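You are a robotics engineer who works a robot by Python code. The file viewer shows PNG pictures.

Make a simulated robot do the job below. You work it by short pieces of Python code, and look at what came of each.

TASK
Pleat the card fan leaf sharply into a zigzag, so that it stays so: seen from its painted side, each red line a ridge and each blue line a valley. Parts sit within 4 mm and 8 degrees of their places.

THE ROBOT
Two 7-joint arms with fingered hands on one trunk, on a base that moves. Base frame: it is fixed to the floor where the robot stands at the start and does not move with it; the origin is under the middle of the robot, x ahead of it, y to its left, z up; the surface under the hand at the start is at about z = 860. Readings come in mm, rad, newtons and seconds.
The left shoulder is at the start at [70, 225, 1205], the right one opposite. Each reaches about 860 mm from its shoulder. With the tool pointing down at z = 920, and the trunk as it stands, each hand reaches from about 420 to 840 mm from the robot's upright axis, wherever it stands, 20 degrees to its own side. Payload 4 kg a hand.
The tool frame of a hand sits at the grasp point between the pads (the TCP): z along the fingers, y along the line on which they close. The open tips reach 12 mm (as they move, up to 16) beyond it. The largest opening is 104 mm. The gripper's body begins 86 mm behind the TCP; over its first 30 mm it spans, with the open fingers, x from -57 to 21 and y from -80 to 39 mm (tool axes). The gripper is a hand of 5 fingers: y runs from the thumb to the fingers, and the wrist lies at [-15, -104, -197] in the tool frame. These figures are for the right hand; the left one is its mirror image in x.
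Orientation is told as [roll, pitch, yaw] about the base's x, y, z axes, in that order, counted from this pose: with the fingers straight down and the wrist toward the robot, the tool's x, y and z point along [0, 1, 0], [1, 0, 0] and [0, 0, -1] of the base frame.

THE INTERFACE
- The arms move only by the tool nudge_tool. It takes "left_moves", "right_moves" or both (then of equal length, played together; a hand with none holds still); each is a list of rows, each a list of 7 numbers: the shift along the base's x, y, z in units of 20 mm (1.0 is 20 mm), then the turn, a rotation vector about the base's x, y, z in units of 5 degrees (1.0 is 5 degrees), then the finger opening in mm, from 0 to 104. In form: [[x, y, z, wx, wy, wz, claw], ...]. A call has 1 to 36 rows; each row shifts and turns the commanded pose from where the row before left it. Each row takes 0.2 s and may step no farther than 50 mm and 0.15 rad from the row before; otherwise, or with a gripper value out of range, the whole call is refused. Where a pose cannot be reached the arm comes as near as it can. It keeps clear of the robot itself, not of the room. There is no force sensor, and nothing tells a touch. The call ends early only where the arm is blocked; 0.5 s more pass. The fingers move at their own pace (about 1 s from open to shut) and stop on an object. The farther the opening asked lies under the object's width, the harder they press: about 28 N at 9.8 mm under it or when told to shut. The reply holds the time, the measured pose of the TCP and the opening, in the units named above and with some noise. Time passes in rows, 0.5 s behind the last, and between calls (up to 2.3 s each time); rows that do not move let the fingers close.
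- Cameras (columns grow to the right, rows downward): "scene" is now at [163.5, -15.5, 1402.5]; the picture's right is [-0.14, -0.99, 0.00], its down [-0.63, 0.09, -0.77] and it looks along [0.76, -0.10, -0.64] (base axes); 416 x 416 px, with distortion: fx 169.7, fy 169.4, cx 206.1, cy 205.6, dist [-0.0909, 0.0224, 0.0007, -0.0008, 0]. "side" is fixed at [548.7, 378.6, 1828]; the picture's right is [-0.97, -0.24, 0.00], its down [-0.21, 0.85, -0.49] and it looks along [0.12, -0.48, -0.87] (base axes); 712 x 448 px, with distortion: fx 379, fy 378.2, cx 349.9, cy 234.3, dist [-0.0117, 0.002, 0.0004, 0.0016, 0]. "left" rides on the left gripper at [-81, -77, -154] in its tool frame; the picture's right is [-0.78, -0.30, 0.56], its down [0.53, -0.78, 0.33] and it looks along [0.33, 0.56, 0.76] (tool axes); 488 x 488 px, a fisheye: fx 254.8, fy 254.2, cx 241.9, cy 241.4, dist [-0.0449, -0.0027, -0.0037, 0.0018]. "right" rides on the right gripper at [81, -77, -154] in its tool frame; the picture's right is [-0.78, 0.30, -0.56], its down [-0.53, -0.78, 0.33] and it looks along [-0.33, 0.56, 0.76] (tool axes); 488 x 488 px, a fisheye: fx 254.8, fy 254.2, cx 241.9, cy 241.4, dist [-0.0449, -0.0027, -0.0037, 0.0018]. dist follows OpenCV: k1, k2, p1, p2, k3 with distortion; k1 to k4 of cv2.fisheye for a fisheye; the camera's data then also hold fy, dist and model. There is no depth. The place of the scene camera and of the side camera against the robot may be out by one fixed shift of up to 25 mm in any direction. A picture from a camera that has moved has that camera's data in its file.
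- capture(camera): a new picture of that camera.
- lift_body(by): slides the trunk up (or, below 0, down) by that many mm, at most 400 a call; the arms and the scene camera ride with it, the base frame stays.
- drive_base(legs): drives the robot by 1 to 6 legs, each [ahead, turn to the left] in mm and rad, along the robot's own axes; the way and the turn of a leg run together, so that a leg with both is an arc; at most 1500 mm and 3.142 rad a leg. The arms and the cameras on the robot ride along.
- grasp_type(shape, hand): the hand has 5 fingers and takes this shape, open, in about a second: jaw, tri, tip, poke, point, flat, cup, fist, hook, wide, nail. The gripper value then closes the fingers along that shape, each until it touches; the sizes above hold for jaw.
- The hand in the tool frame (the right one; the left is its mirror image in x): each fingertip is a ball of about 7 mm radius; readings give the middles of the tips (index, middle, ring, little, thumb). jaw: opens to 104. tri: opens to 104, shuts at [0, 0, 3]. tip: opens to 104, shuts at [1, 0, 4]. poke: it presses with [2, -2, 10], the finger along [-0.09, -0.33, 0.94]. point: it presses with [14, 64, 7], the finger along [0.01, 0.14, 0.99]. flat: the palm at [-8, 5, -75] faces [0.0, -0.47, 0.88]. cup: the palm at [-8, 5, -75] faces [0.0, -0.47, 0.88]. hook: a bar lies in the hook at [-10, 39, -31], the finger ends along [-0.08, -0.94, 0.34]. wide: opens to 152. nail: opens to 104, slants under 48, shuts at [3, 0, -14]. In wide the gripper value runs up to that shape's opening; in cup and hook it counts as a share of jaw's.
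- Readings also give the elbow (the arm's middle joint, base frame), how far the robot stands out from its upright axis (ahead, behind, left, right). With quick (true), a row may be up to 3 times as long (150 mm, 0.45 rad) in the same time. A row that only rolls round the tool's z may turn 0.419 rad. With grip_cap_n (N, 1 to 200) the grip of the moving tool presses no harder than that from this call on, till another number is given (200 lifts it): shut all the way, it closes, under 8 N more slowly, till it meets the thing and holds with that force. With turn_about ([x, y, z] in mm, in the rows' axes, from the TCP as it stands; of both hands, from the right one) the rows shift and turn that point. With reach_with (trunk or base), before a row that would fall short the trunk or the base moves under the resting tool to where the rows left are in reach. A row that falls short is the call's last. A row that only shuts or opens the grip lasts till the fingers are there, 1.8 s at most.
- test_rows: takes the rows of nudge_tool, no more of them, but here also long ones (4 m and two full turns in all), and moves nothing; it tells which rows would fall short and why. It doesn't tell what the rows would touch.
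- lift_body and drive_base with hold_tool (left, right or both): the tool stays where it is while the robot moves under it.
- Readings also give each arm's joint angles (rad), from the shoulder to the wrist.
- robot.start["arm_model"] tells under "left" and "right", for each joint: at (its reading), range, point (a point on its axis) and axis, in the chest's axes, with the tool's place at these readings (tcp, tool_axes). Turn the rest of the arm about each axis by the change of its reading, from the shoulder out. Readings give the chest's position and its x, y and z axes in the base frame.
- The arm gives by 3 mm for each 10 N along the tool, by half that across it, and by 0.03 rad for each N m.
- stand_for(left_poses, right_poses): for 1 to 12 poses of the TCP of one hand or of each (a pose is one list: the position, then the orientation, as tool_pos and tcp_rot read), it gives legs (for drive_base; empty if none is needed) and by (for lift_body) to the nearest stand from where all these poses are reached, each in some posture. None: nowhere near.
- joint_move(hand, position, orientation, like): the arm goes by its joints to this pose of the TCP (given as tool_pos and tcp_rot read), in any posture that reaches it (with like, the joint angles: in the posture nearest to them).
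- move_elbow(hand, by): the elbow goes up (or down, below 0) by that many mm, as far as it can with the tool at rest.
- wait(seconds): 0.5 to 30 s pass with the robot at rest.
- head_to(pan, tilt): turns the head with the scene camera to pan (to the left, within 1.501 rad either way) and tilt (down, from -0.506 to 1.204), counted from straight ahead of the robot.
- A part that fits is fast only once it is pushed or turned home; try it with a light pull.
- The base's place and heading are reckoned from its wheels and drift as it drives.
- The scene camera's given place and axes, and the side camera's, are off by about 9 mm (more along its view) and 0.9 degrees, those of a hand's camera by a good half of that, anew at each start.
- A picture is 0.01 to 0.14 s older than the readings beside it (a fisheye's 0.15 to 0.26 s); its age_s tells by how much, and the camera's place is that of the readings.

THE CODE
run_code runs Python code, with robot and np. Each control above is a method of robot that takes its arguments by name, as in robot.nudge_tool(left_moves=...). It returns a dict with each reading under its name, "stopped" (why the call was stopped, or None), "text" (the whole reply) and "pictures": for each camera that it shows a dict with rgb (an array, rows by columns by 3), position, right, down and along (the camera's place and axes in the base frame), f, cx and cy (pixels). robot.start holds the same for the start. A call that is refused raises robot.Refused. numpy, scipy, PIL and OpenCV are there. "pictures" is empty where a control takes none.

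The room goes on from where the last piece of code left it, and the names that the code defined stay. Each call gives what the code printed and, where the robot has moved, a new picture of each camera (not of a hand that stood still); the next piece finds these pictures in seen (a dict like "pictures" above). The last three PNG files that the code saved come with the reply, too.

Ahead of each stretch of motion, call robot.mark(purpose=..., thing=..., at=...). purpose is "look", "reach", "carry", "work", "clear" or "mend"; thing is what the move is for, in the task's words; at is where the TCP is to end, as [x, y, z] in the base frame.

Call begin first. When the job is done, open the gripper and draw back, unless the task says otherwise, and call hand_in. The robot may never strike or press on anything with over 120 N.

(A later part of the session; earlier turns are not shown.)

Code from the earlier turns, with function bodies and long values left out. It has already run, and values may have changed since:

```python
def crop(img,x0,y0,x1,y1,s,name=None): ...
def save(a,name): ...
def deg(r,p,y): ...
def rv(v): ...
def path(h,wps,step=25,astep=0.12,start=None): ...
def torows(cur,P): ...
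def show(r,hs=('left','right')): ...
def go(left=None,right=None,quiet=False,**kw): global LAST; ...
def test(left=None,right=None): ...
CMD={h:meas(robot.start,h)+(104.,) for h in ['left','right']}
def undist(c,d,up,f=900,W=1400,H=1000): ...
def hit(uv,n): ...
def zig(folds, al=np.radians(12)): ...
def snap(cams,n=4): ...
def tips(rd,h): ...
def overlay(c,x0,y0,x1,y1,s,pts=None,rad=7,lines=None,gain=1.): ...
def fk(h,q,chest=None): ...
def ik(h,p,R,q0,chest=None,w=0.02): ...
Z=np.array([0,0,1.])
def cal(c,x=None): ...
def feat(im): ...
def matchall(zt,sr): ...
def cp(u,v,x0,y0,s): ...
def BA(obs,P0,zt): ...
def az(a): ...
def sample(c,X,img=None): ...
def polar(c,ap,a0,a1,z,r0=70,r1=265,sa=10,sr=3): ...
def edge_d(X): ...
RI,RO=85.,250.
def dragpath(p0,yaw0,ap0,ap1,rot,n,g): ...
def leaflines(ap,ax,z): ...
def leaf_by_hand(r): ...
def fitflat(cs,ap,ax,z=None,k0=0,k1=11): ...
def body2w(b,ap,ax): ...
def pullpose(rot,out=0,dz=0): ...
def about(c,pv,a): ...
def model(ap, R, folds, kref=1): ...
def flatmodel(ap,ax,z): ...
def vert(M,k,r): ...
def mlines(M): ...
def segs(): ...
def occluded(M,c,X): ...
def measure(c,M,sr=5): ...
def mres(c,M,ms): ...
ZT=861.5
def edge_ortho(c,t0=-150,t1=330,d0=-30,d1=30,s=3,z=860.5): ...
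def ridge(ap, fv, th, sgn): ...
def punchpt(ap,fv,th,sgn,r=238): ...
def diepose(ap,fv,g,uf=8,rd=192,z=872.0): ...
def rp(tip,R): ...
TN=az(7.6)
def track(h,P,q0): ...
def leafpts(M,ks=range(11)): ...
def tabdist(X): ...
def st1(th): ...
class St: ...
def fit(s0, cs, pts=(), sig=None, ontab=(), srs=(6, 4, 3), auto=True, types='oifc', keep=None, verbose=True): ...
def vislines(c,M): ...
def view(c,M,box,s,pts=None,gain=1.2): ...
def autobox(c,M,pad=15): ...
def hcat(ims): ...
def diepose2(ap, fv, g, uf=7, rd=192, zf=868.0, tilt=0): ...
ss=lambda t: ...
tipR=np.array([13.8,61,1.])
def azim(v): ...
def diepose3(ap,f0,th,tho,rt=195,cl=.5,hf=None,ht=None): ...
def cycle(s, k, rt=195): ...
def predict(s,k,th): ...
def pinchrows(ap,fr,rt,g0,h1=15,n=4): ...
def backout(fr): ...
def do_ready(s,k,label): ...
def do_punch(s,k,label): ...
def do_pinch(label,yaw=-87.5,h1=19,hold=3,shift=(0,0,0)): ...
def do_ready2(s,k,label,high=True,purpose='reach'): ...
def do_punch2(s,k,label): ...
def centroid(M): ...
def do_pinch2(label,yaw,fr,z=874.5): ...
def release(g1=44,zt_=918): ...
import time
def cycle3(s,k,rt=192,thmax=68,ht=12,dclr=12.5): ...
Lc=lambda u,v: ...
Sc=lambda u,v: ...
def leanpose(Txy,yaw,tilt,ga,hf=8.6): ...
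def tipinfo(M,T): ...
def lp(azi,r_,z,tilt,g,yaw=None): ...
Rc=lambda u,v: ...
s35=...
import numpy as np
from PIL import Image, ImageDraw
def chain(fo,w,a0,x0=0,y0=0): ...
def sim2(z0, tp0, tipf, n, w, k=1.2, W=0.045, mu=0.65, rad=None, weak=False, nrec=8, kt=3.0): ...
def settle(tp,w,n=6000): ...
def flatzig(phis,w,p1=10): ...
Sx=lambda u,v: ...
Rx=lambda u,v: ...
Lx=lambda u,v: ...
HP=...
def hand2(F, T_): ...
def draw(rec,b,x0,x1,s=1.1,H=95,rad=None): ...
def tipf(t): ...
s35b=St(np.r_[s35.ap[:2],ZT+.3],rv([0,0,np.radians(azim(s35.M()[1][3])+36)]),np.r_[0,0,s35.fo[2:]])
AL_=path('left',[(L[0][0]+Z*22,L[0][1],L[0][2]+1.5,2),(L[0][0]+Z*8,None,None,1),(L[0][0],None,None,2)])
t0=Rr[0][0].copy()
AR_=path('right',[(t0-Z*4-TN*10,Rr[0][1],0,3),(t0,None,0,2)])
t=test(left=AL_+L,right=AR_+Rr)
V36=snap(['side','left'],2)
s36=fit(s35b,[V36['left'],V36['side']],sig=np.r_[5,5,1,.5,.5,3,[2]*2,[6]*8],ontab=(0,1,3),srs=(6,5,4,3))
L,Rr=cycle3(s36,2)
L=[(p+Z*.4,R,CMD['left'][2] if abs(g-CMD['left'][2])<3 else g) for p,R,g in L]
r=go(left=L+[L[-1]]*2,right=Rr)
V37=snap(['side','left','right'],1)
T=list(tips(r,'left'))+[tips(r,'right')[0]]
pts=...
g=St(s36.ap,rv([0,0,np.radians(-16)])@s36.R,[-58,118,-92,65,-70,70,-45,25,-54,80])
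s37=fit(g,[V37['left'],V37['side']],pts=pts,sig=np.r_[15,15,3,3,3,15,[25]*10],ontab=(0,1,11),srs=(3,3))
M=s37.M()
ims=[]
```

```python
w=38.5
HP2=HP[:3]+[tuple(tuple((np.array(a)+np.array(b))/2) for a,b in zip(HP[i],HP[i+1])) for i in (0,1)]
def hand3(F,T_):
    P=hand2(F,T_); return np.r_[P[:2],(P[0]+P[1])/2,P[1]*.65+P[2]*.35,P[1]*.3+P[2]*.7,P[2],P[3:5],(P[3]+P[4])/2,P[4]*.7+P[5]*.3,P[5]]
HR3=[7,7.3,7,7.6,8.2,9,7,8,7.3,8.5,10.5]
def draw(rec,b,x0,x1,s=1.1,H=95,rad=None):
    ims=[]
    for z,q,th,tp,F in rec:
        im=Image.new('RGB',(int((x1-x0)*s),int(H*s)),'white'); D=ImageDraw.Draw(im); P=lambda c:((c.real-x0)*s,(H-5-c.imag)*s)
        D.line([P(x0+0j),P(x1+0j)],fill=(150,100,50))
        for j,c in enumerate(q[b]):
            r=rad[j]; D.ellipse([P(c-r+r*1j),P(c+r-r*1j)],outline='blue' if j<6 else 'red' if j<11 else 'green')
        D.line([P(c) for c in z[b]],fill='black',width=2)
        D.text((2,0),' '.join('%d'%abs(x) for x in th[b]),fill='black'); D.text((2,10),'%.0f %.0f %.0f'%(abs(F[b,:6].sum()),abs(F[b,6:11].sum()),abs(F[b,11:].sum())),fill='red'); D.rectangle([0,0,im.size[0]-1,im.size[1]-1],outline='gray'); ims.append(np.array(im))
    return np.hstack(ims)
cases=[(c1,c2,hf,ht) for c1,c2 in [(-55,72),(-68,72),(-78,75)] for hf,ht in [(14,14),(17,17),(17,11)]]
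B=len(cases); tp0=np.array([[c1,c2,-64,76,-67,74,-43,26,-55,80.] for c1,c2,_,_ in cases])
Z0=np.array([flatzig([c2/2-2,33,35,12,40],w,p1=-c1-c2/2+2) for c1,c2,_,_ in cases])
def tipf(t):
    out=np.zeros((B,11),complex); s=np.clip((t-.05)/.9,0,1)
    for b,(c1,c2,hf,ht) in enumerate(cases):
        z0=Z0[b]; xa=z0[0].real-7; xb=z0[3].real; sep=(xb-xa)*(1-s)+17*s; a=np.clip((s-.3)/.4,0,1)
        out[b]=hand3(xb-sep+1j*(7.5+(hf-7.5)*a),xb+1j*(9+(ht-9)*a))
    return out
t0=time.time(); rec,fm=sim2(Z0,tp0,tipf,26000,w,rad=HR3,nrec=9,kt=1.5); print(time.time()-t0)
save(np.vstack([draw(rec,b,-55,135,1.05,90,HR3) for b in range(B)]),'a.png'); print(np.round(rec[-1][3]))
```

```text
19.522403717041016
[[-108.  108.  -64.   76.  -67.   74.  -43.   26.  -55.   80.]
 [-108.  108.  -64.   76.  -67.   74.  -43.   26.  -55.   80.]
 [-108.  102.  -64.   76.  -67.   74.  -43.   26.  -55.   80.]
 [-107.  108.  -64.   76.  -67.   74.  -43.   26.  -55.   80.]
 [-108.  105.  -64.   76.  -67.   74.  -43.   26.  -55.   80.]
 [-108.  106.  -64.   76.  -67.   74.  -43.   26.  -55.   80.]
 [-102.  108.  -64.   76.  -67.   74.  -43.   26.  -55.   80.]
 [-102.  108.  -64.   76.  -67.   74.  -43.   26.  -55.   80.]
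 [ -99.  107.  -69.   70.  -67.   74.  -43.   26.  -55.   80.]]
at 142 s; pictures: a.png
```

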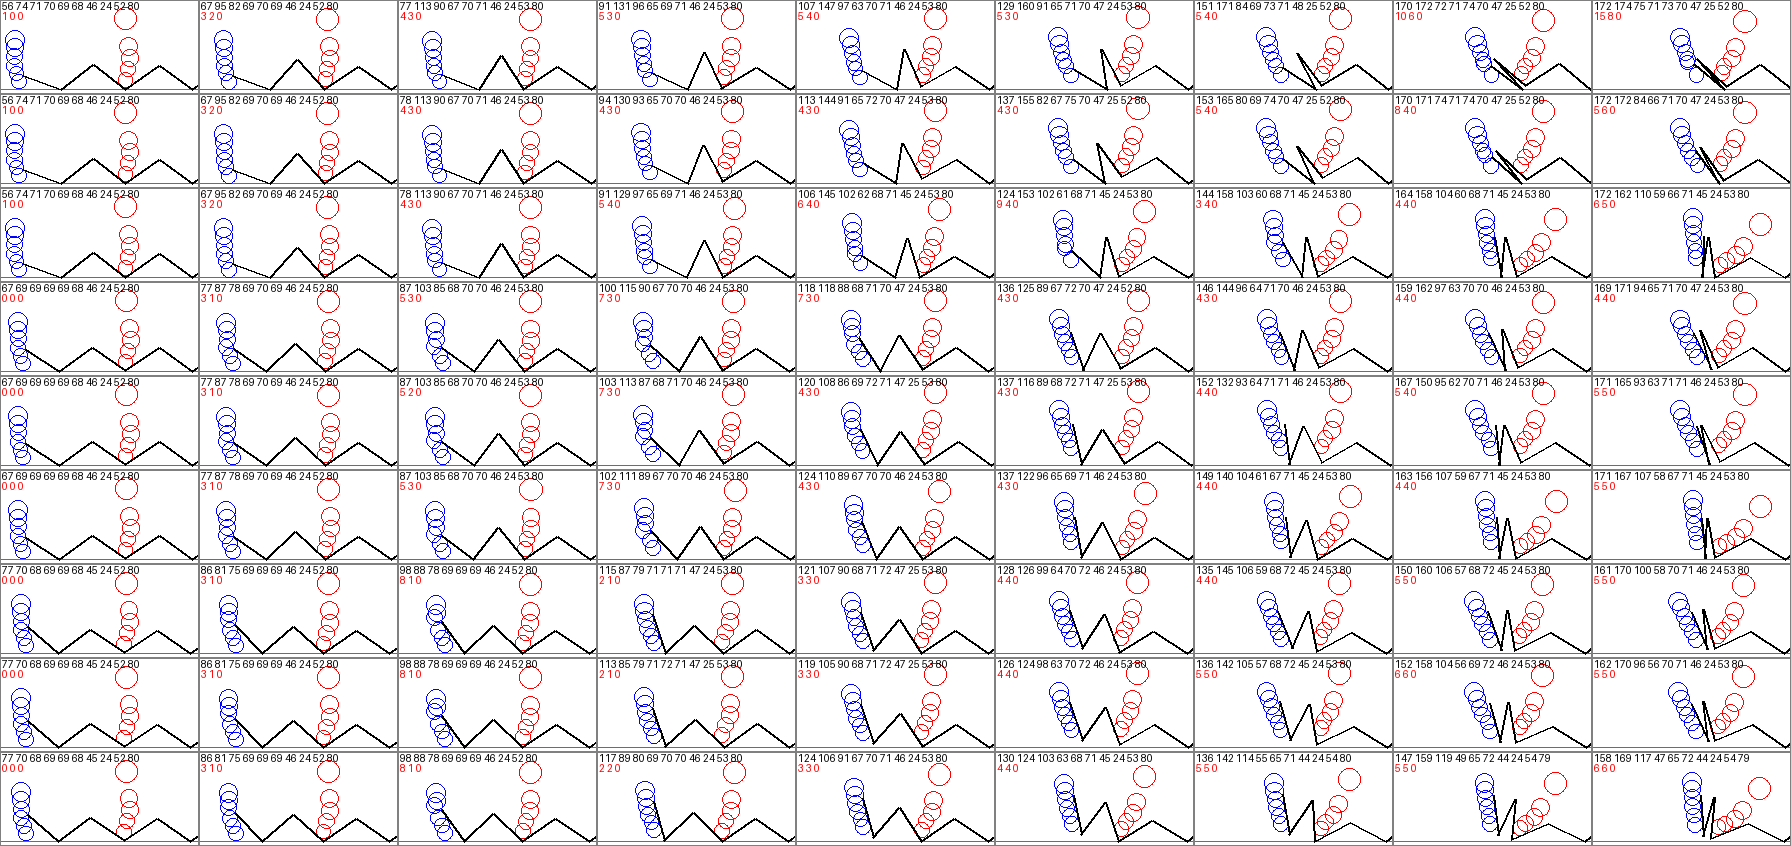

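```python
ap=np.r_[s37.ap[:2],ZT]; f1=196.2; off=np.array([.8,1.5,0])
def p1pt(psi,s=38,r_=235):
    p=np.radians(psi); t=az(f1+90); return ap+az(f1)*r_+s*(np.cos(p)*t+np.sin(p)*Z)+7.3*(np.sin(p)*t-np.cos(p)*Z)
cr=CMD['right']; e=az(191); Rn=rv([0,0,np.radians(22)])@deg(0,-88,0)
q0=p1pt(0); print(np.round(q0,1),edge_d(q0))
PR=[(cr[0]+e*10-Z*1,cr[1],0),(cr[0]+e*28-Z*4,cr[1],0)]
tp=PR[-1][0]+cr[1]@tipR
PR+=path('right',[rp(tp+e*4+[0,-12,-22],cr[1])+(1,),rp(np.r_[(q0+az(f1)*30+az(f1-90)*22)[:2],846]+off,Rn)+(1,),rp(np.r_[(q0+az(f1)*10)[:2],845]+off,Rn)+(1,),rp(q0-Z*3+off,Rn)+(1,)],start=PR[-1])
n0=len(PR); psis=[6,14,22,30,38,45,51,56,59]
PR+=[rp(p1pt(p)+off,Rn) for p in psis]
c0=CMD['left']; PL=[c0]*n0
for p in psis:
    a=np.clip((p-22)/37,0,1); tilt=3.7-a*7.5
    PL.append((c0[0]+Z*a*2.6,rv([0,0,np.radians(-69.2-3*a)])@deg(0,tilt,0),c0[2]))
print(np.round([x[0]+x[1]@tipR for x in PR],1))
t=test(left=PL,right=PR); print(t[:60]); assert t.startswith('every')
robot.mark(purpose='work',thing='card fan leaf: fold the end panel up along the last blue line',at=list(PR[-1][0]))
r=go(left=PL,right=PR); print(r['time_s'],r['left_fingertips'])
V38=snap(['side','left','right'],1); T=list(tips(r,'left'))+[tips(r,'right')[0]]; print(np.round(T,1))
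save(hcat([crop(V38['left']['rgb'],120,120,360,488,3),crop(V38['side']['rgb'],320,240,440,420,6)]),'a.png')
```

```text
[460.5 -21.1 854.2] -18.170996059384475
[[437.4  35.9 886.7]
 [419.7  32.5 883.7]
 [415.8  19.7 861.7]
 [426.3  -6.9 846. ]
 [451.7 -22.4 845. ]
 [461.3 -19.6 851.2]
 [461.4 -20.1 858.2]
 [461.5 -20.2 863.6]
 [461.3 -19.6 869. ]
 [460.9 -18.2 874.2]
 [460.3 -16.2 879.1]
 [459.6 -13.9 883.2]
 [458.9 -11.5 886.4]
 [458.3  -9.3 888.9]
 [457.9  -7.9 890.3]]
every row is in reach
left fingertips at the last pose, as n
left pos [491.1  47.7 881.5] rpy [  0.3  -4.5 -72. ] grip 23.6 err [ 0.5 -0.7  4.3] [-0.5 -0.5  0.2] q [ 1.46  0.76 -1.51  1.91  1.59 -0.86 -0.15]
right pos [459.2 -24.8 828.8] rpy [  0.1 -88.1  21.9] grip 95.9 err [-1.  -2.9 -0.6] [ 0.  -0.1  0. ] q [ 0.6   0.59 -1.67  1.78 -1.76 -1.39  2.18]
146.0 [[-6.1, 16.9, 3.5], [10.9, 18.6, 2.9], [27.8, 23.4, -0.1], [42.4, 17.2, -12.3], [1.0, -18.1, 3.2]]
[[490.6  29.5 879.3]
 [507.3  33.2 880.1]
 [524.7  34.1 883.6]
 [536.3  45.4 895.4]
 [486.6  64.9 876.9]
 [457.2 -11.3 889.6]]
at 146 s; pictures: scene, right, left, side, a.png
```

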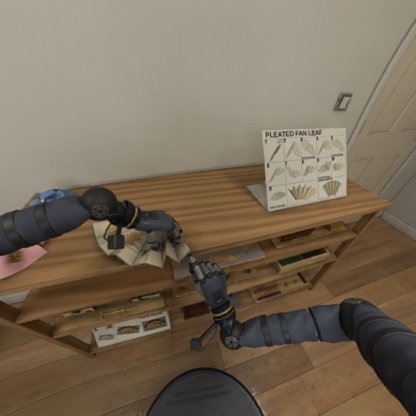

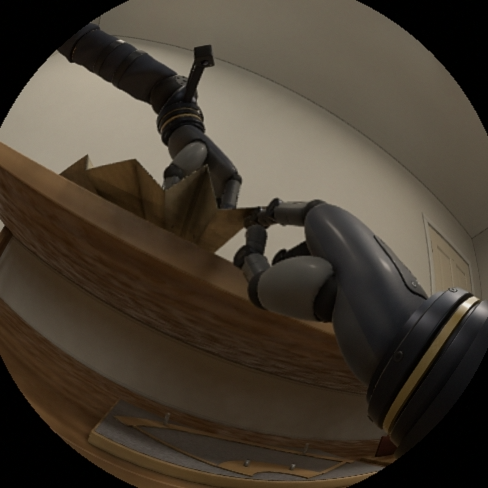

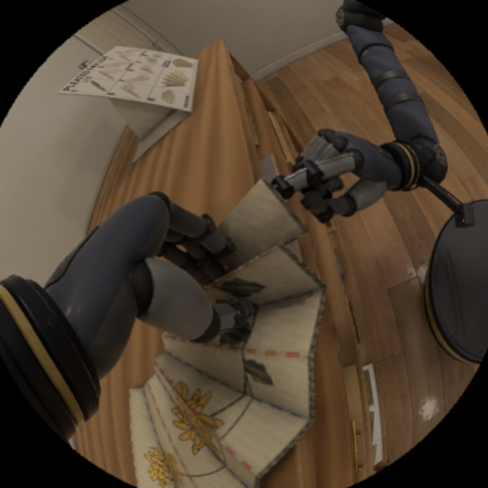

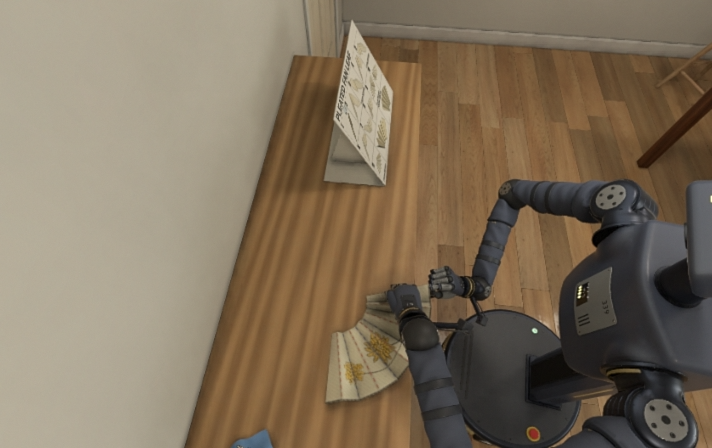

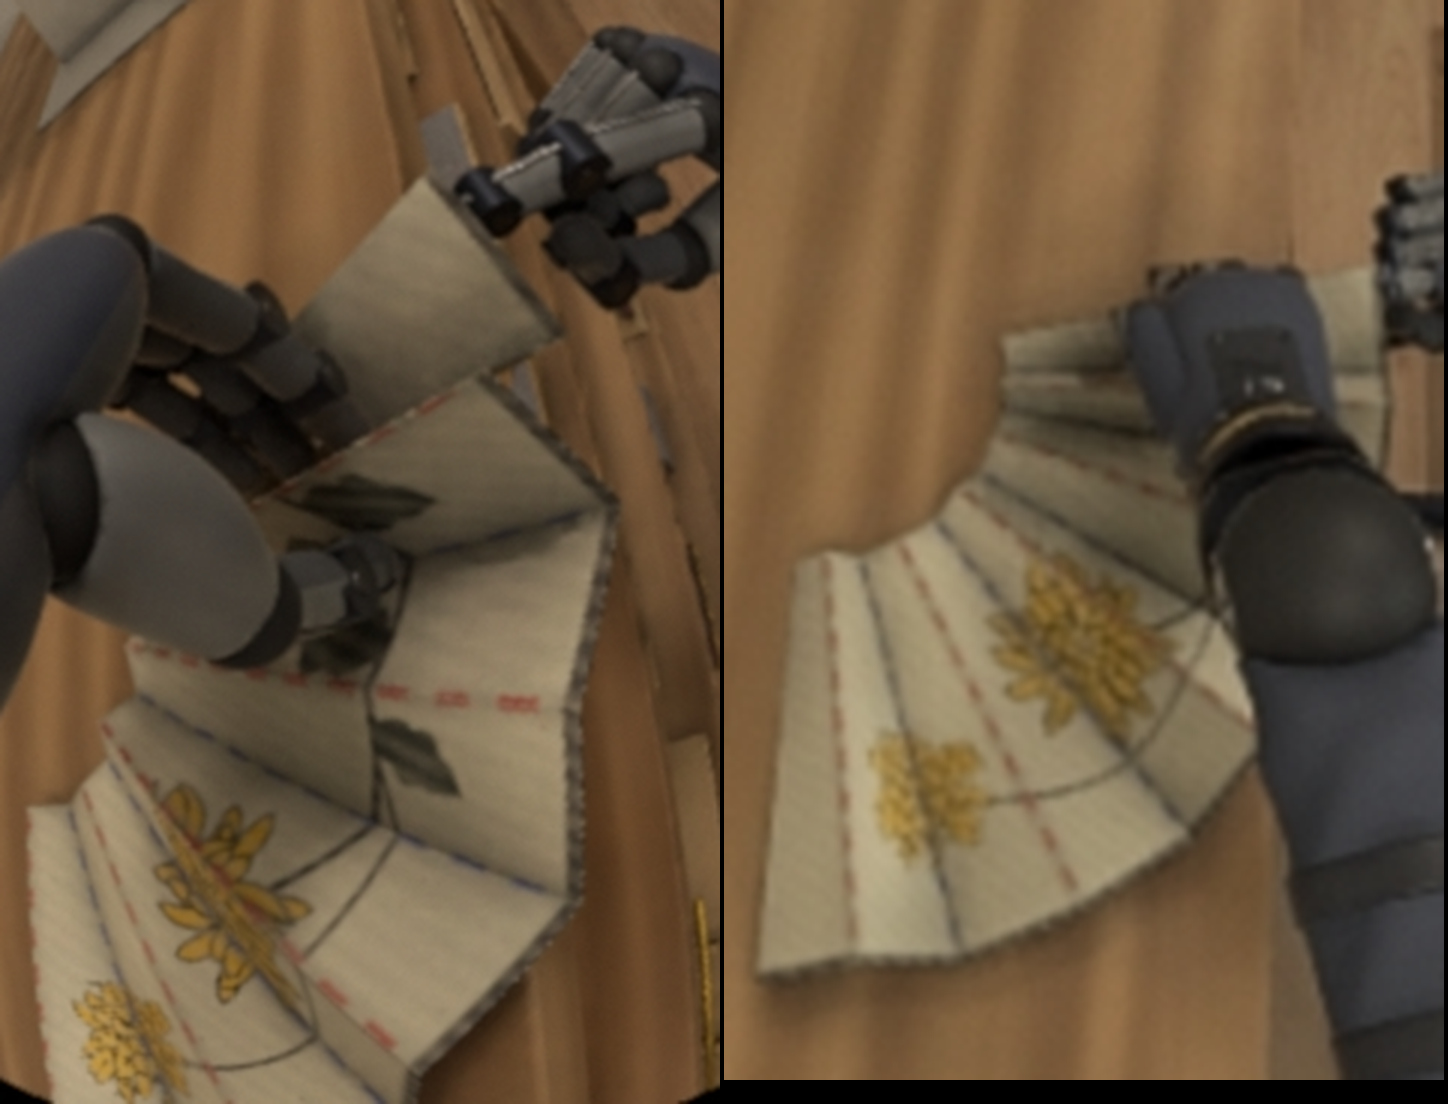

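```python
pts=[(0,0,RO,Lc(428,173)),(0,1,RO,Lc(566,336)),(0,2,RO,Lc(485,372)),(0,3,RO,Lc(620,498)),(0,4,RO,Lc(581,709)),(0,5,RO,Lc(582,903)),(0,6,RO,Lc(421,1074)),(0,10,RI,Lc(27,806)),(0,9,RI,Lc(69,805)),(0,6,RI,Lc(102,722)),(0,5,RI,Lc(135,692)),(0,4,RI,Lc(127,645)),
(1,0,RI,Sc(1002,334)),(1,11,RO,Sc(757,978)),(1,11,RI,Sc(796,563)),(1,9,RO,Sc(965,960)),(1,10,RO,Sc(860,962)),(1,7,RO,Sc(1196,838))]
g=St(s37.ap,rv(az(196.8)*np.radians(0))@s37.R,s37.fo).reref(3); g.fo[0]=-110
s38=fit(g,[V38['left'],V38['side']],pts=pts,sig=np.r_[15,15,3,8,8,15,[25]*10],ontab=(11,),srs=(3,3))
M=s38.M(); ims=[]
for c in s38.C:
    b=autobox(c,M,25); sc=850/max(b[2]-b[0],b[3]-b[1]); ims.append(view(c,M,b,sc,T))
save(hcat(ims),'a.png'); tipinfo(M,T); print(edge_d(centroid(M)))
save(view(cal(V38['right']),M,(40,100,320,300),4,T,gain=1.6),'b.png')
```

```text
apex [676.4  69.2 859.5] edge_d 207.7 folds [-107.1  132.3 -102.3   53.7  -68.3   73.   -43.9   21.8  -51.    79.1]
 azim [-159.9 -168.  -174.4 -177.6  171.7  161.1  151.8  141.8  129.9  118.3  108.6   99.8]
 z_out [50.1 11.7 55.8  5.8 29.5  5.4 38.9  9.7 17.8  5.5 36.6  0.8]
 z_in [15.7  2.6 17.6  0.6  8.7  0.5 11.9  1.9  4.7  0.5 11.1 -1.1]
 d_out [-30.9 -41.1 -35.3 -41.1 -30.8 -15.8   7.7  33.6  74.4 119.6 160.6 198. ]
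 sd folds [2.  0.6 0.7 0.9 1.2 1.3 3.  2.5 2.  1.8] rms 0.67 [26, 47]
 pt res [1.5 0.6 0.3 0.7 0.1 0.3 0.6 0.6 0.4 1.7 0.4 0.9 0.3 0.7 0.5 0.5 1.4 0.7]
r 191 az 192.1 h 17.8 ['P1 n=6.1 s0=32.7 s1=7.1', 'P2 n=5.0 s0=7.9 s1=31.9']
r 174 az 192.0 h 18.6 ['P1 n=7.4 s0=27.9 s1=8.4', 'P2 n=5.8 s0=9.5 s1=26.8']
r 157 az 193.0 h 22.1 ['P1 n=8.2 s0=19.4 s1=13.5', 'P2 n=10.5 s0=11.8 s1=21.0']
r 146 az 189.7 h 33.9 ['P2 n=9.6 s0=27.0 s1=3.5', 'P3 n=-9.0 s0=-4.8 s1=35.0']
r 191 az 181.3 h 15.4 ['P3 n=6.7 s0=29.7 s1=10.1', 'P4 n=8.5 s0=8.7 s1=31.1']
r 235 az 200.2 h 28.1 ['P1 n=-13.2 s0=14.0 s1=35.1']
78.08088292723386
at 146 s; pictures: a.png, b.png
```

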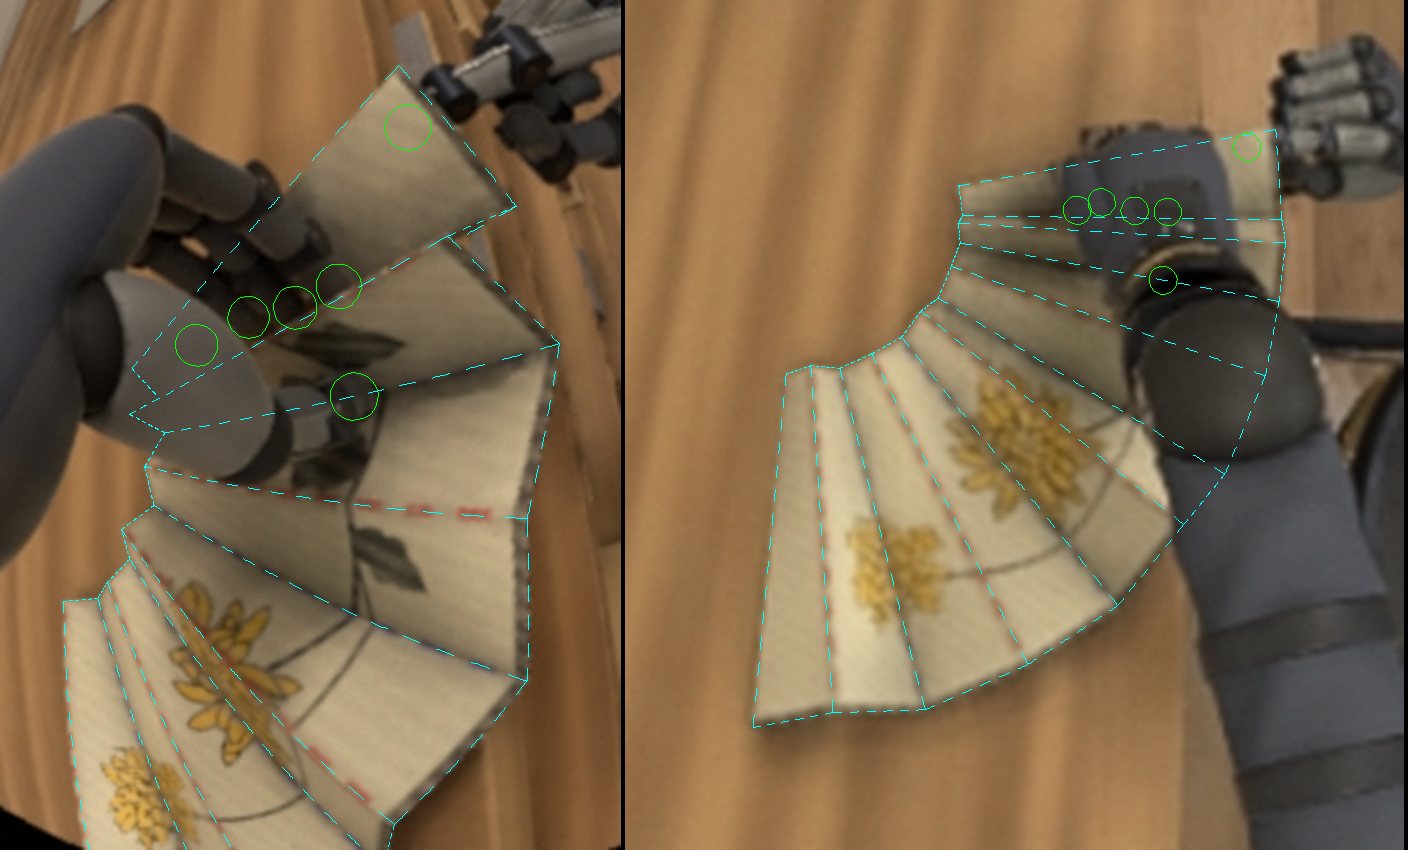

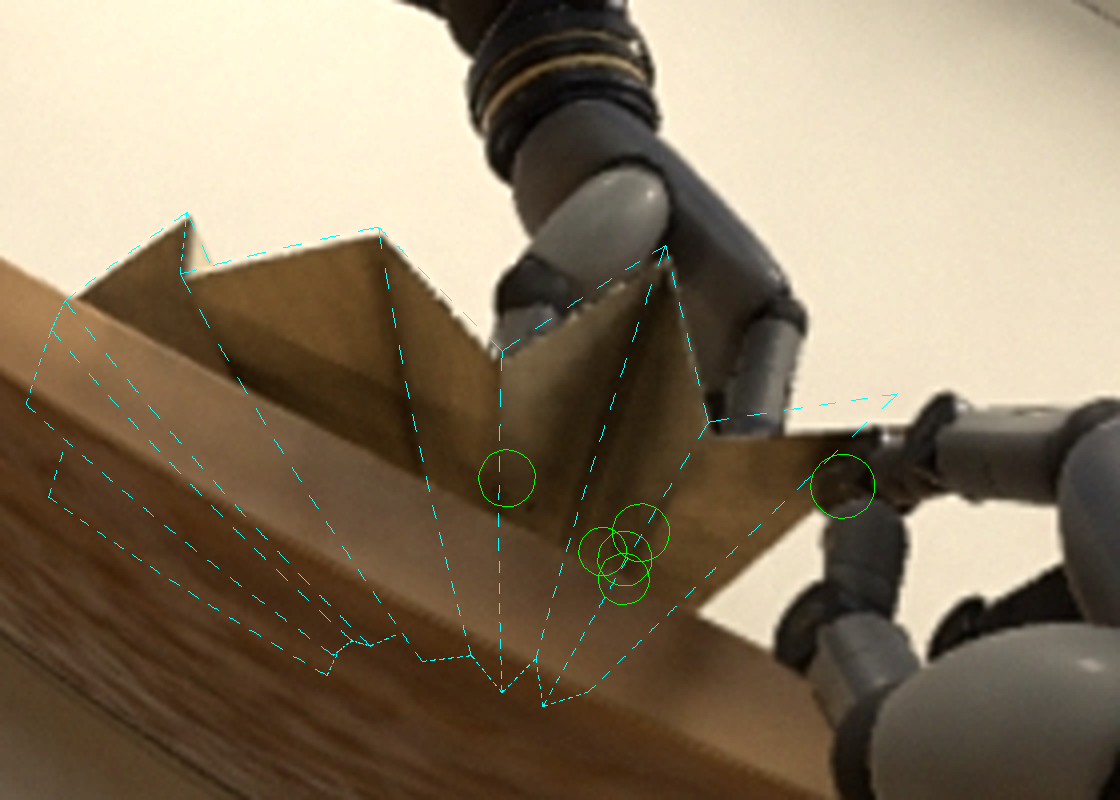

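```python
ap=np.r_[s38.ap[:2],ZT]
def pose2(Tc,fdir,g,hf,roll=0):
    # thumb centre Tc, horizontal direction to the fingers fdir (azimuth), opening g, height hf of the index/middle tips
    Tt=np.array([.5,-7.6-g/2,2.8]); Ft=np.array([-6.5 if roll else 2,7+g/2,3.8])
    def mk(t): return rv([0,0,np.radians(fdir)])@deg(0,t,0)@rv([0,np.radians(roll),0])
    t=0
    for i in range(6): t+=np.degrees(((Tc+mk(t)@(Ft-Tt))[2]-ZT-hf)/(g+14.6))
    R=mk(t); return Tc-R@Tt,R,g
PL=[]
for r_,azi,ht,fd,g,hf in [(190,181.5,12,-72,30,18),(188,181.8,13,-72,42,22),(186,182,13,-72,56,27),(184,182.2,12.5,-72,72,31),(183,182.3,12,-71,88,33),(182,182.4,11,-70.5,102,32),(182,182.4,10.5,-70,102,22),(182,182.4,10,-70,102,13),(182,182.4,10,-70,102,8.4)]:
    PL.append(pose2(ap+az(azi)*r_+Z*ht,fd,g,hf))
cr=CMD['right']; tp=cr[0]+cr[1]@tipR-off; Rn=rv([0,0,np.radians(25)])@deg(0,-88,0)
q1=ap+az(209)*236+Z*9.5; print(np.round(tp,1),np.round(q1,1),edge_d(q1))
qm=ap+az(203)*236+Z*16
PR=path('right',[rp(qm+off,cr[1])+(2,),rp(q1+off,Rn)+(3,)])
PL=[CMD['left']]+PL
t=test(left=PL,right=PR); print(t[:260]); assert t.startswith('every')
robot.mark(purpose='reach',thing='card fan leaf: behind the end panel',at=list(PL[-1][0]))
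r=go(left=PL,right=PR); print(r['time_s'],r['left_fingertips'])
V39=snap(['side','left','right'],1); T=list(tips(r,'left'))+[tips(r,'right')[0]]; print(np.round(T,1))
save(hcat([crop(V39['left']['rgb'],120,120,360,488,3),crop(V39['side']['rgb'],320,240,440,420,6)]),'a.png')
save(crop(V39['right']['rgb'],40,100,320,300,4)*1.6,'b.png')
```

```text
[457.1  -9.4 890.3] [469.9 -45.2 871. ] -11.980186738848486
every row is in reach
left fingertips at the last pose, as now bent (base frame): [[515.0, -14.0, 869.0], [531.0, -9.0, 870.0], [548.0, -7.0, 873.0], [559.0, 4.0, 885.0], [508.0, 24.0, 870.0]]
right fingertips at the last pose, as now bent (base frame): [[471.
left pos [514.9   5.2 873.4] rpy [ -0.1   0.3 -70.1] grip 96.1 err [ 0.8 -1.2 -0.6] [ 0.   0.1 -0.1] q [ 1.51  0.57 -1.56  1.75  1.55 -0.92 -0.05]
right pos [473.3 -60.2 811.9] rpy [ -3.3 -88.   28.2] grip 95.9 err [-0.4 -2.7  1.8] [-0.1 -0.1 -0. ] q [ 0.62  0.67 -1.68  1.72 -1.8  -1.39  2.35]
148.6 [[-5.5, 58.2, 2.8], [10.9, 57.9, 3.6], [28.0, 58.0, 0.1], [42.8, 56.3, -19.3], [-0.4, -58.8, 1.2]]
[[529.6 -51.4 870.3]
 [544.9 -45.5 869.4]
 [561.  -39.8 872.9]
 [574.4 -33.2 892.3]
 [494.5  60.3 872.6]
 [468.8 -47.1 874.1]]
at 149 s; pictures: scene, right, left, side, a.png, b.png
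```

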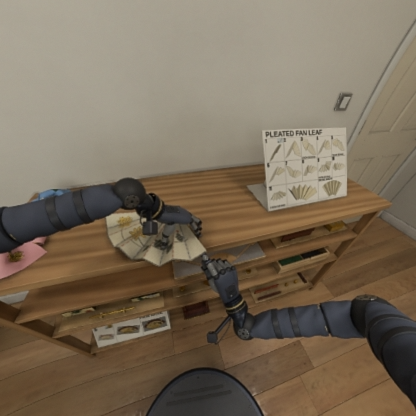

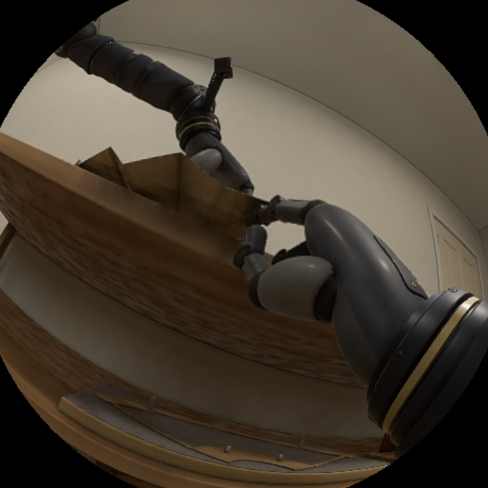

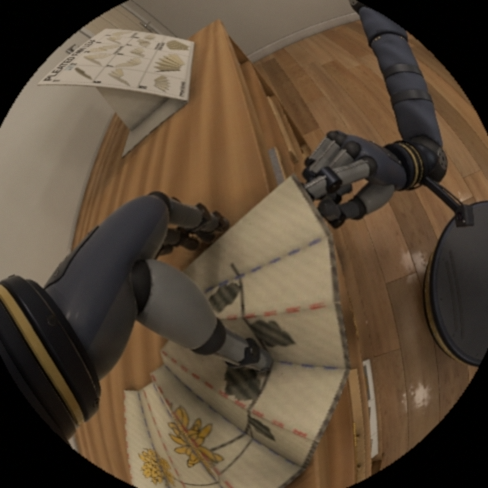

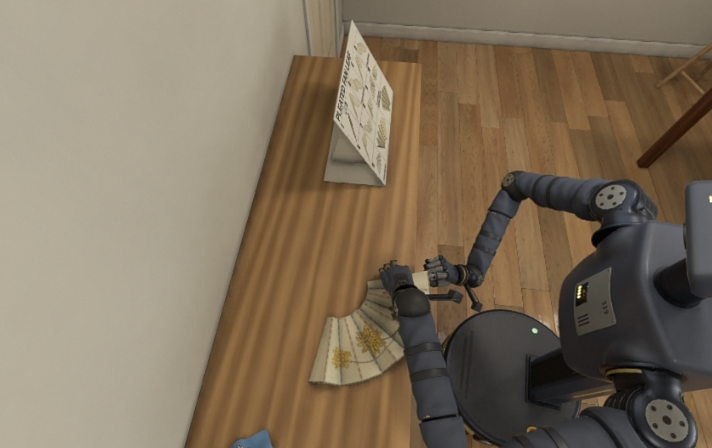

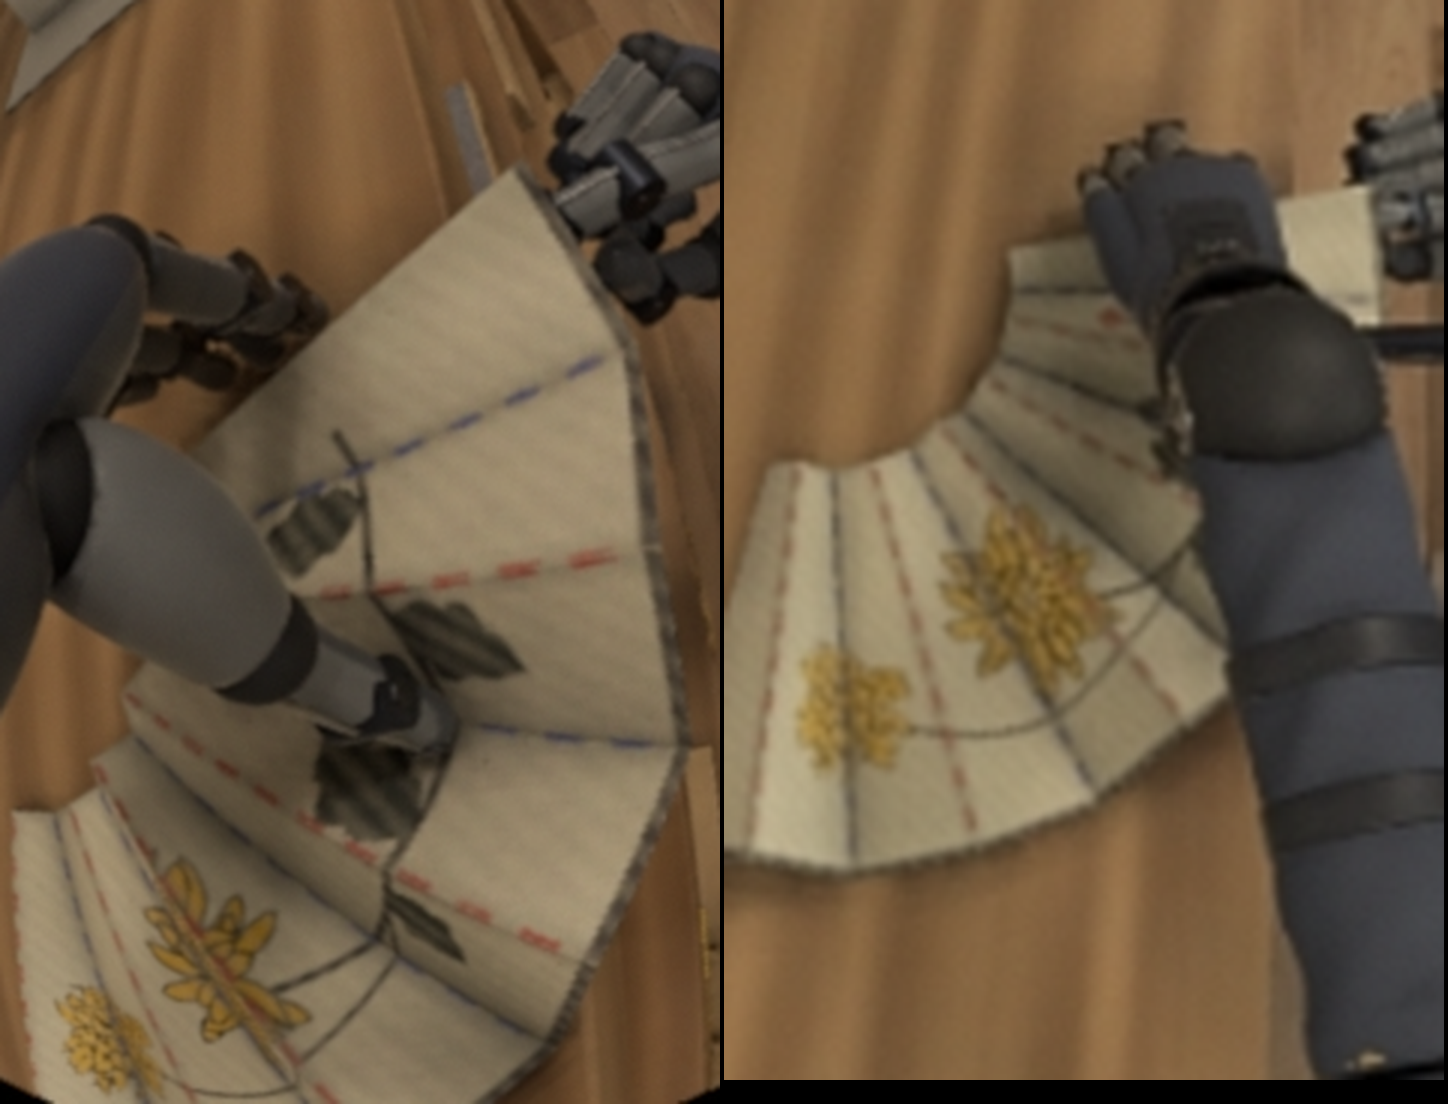

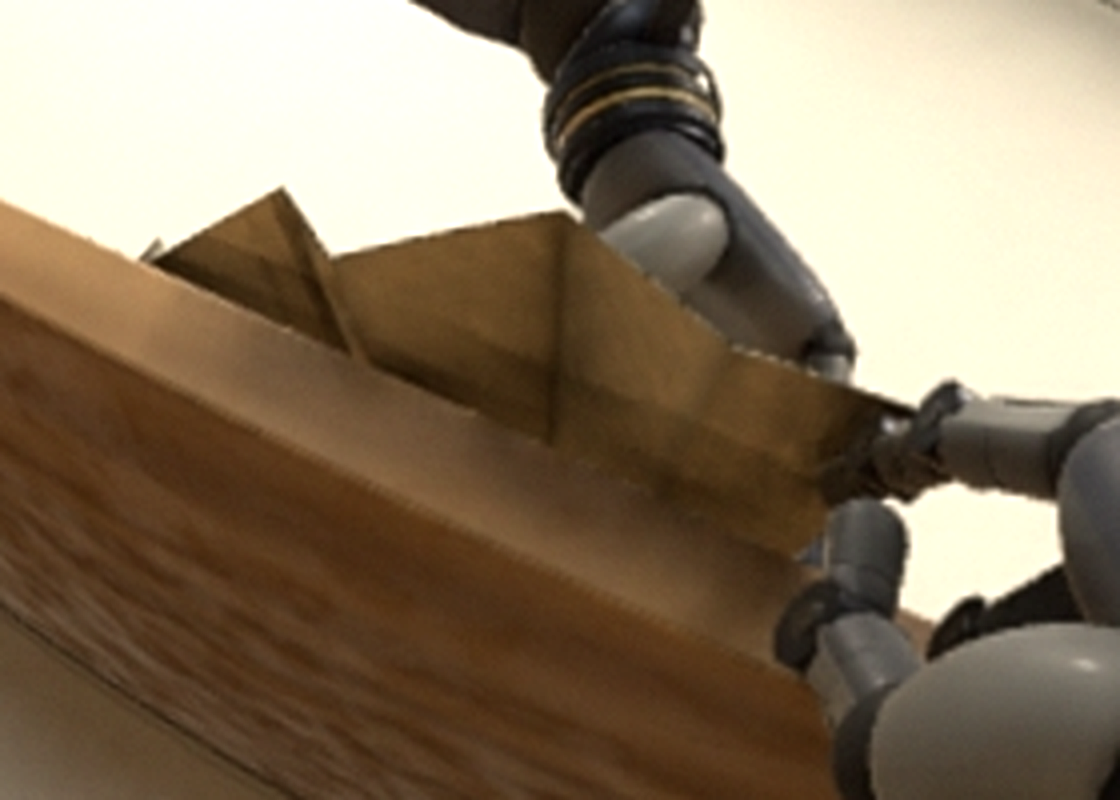

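```python
Rc=lambda u,v:cp(u,v,40,100,4)
pts=[(0,0,RO,Lc(524,160)),(0,1,RO,Lc(638,343)),(0,2,RO,Lc(662,548)),(0,3,RO,Lc(689,747)),(0,4,RO,Lc(596,966)),(0,5,RO,Lc(556,1052)),(0,10,RI,Lc(13,810)),(0,9,RI,Lc(55,814)),(0,6,RI,Lc(92,760)),(0,5,RI,Lc(133,737)),(0,4,RI,Lc(122,694)),
(1,0,RI,Sc(1007,246)),(1,0,RO,Sc(1376,186)),(1,9,RO,Sc(854,877)),(1,7,RO,Sc(1102,808)),(1,11,RI,Sc(771,462)),
(2,2,RO,Rc(566,212)),(2,3,RO,Rc(335,258)),(2,4,RO,Rc(283,188)),(2,1,RO,Rc(730,346))]
g=St(s38.ap+[0,-20,2],rv([0,0,np.radians(-8)])@s38.R,s38.fo,3); g.fo[:4]=[-45,65,-70,72]
s39=fit(g,[V39['left'],V39['side'],V39['right']],pts=pts,sig=np.r_[25,25,3,25,25,25,[25]*10],ontab=(11,),srs=(3,3),keep=lambda i,m:i<2)
M=s39.M(); ims=[]
for c in s39.C[:2]:
    b=autobox(c,M,25); sc=850/max(b[2]-b[0],b[3]-b[1]); ims.append(view(c,M,b,sc,T))
save(hcat(ims),'a.png'); tipinfo(M,T); print(edge_d(centroid(M)))
```

```text
apex [683.4  31.  862.2] edge_d 209.6 folds [-42.4  59.9 -71.1  65.2 -73.   75.1 -47.1  22.9 -51.6  77.4]
 azim [-157.6 -169.   179.9  170.4  160.3  150.2  141.   131.3  119.5  107.8   98.4   89.1]
 z_out [27.4 10.8 31.3 -0.7 27.8 -0.6 32.7  2.  11.6  0.2 32.9 -0.3]
 z_in [ 9.8  4.1 11.1  0.2  9.9  0.2 11.6  1.1  4.4  0.5 11.6  0.3]
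 d_out [-30.6 -39.7 -36.3 -29.2 -11.3  10.9  39.3  71.  116.6 165.5 206.3 246.6]
 sd folds [1.7 0.9 0.9 0.8 1.7 1.5 4.1 3.2 2.3 2.3] rms 0.64 [25, 58, 0]
 pt res [1.  0.6 0.7 0.9 0.3 1.3 0.4 0.6 0.5 1.4 0.4 0.7 0.6 0.2 1.  0.5 0.6 0.4 0.3 0.6]
r 175 az 208.2 h 8.8 []
r 158 az 208.9 h 7.9 []
r 142 az 210.0 h 11.4 []
r 130 az 210.5 h 30.8 []
r 191 az 171.2 h 11.1 ['P3 n=7.5 s0=31.0 s1=9.0', 'P4 n=10.9 s0=4.2 s1=35.6']
r 229 az 200.0 h 12.6 ['P1 n=-9.0 s0=13.2 s1=34.5']
97.43607382468697
at 149 s; pictures: a.png
```

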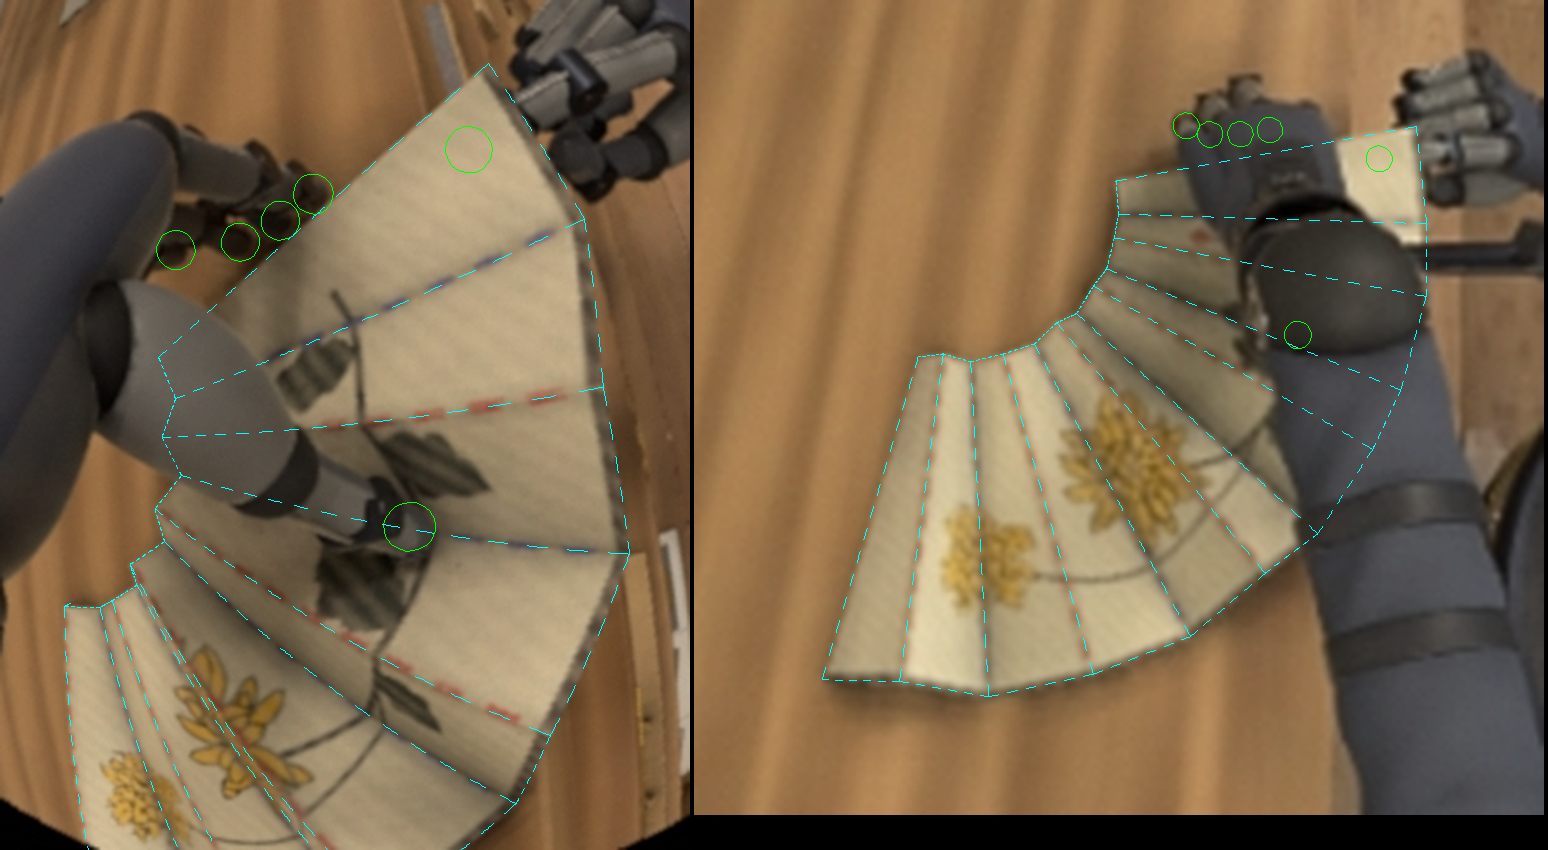

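```python
ap=np.r_[s39.ap[:2],ZT]
def pose3(C,fdir,g,ht,hf,roll=0,ga=None):
    # C: horizontal point midway between the tips; heights of thumb and finger tips for an actual opening ga
    ga=g if ga is None else ga
    p,R,_=pose2(np.r_[0,0,ZT+ht],fdir,ga,hf,roll); m=p+R@np.array([0,-.3,3.3]); p[:2]+=C[:2]-m[:2]; return p,R,g
C0=CMD['left'][0]; C1=ap+az(186.5)*182; print(np.round(C0,1),np.round(C1,1))
PL=[]; gs=[102,98,94,90,86,82,78,74,70,66,62,58,54,50]
for i,g in enumerate(gs):
    a=min(1,(i+1)/4); PL.append(pose3(C0+(C1-C0)*a,-70-13.5*a,g,9.8,8.5))
cr=CMD['right']; e=az(203)
PR=[cr]*6+[(cr[0]+e*d,cr[1],0) for d in (6,16,30,44)]
print(np.round([x[0]+x[1]@np.array([.5,-7.6-x[2]/2,2.8]) for x in PL[:6]],1))
t=test(left=PL,right=PR); assert t.startswith('every'),t
robot.mark(purpose='work',thing='card fan leaf: pinch the three end panels together',at=list(PL[-1][0]))
r=go(left=PL,right=PR); print(r['time_s'],np.array(r['left_fingertips'])[:,1])
V40=snap(['side','left','right'],1); T=list(tips(r,'left')); print(np.round(T,1))
save(hcat([crop(V40['left']['rgb'],120,120,360,488,3),crop(V40['side']['rgb'],300,240,440,420,6)]),'a.png')
save(crop(V40['right']['rgb'],40,100,320,300,4)*1.6,'b.png')
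```

```text
[514.1   6.4 874. ] [502.5  10.4 861.5]
[[495.   63.4 871.3]
 [495.9  63.3 871.3]
 [496.6  63.  871.3]
 [497.1  62.4 871.3]
 [497.3  60.4 871.3]
 [497.6  58.4 871.3]]
left pos [502.8   8.7 874.7] rpy [ -0.1   0.3 -83.5] grip 93.3 err [ 0.2 -1.4  0.8] [ 0.1  0.1 -0. ] q [ 1.48  0.57 -1.52  1.71  1.72 -0.98 -0.39]
right pos [432.6 -74.5 811.8] rpy [ -3.6 -88.   28.5] grip 95.9 err [-0.6  0.2  1.7] [-0.1 -0.1 -0.1] q [ 0.58  0.74 -1.73  1.81 -1.84 -1.45  2.31]
152.7 [ 45.6  52.4  48.   48.4 -48.8]
[[501.5 -37.3 868.2]
 [519.9 -42.1 870.4]
 [535.8 -35.9 874.8]
 [551.3 -34.6 889.3]
 [498.3  57.3 869.9]]
at 153 s; pictures: scene, right, left, side, a.png, b.png
```

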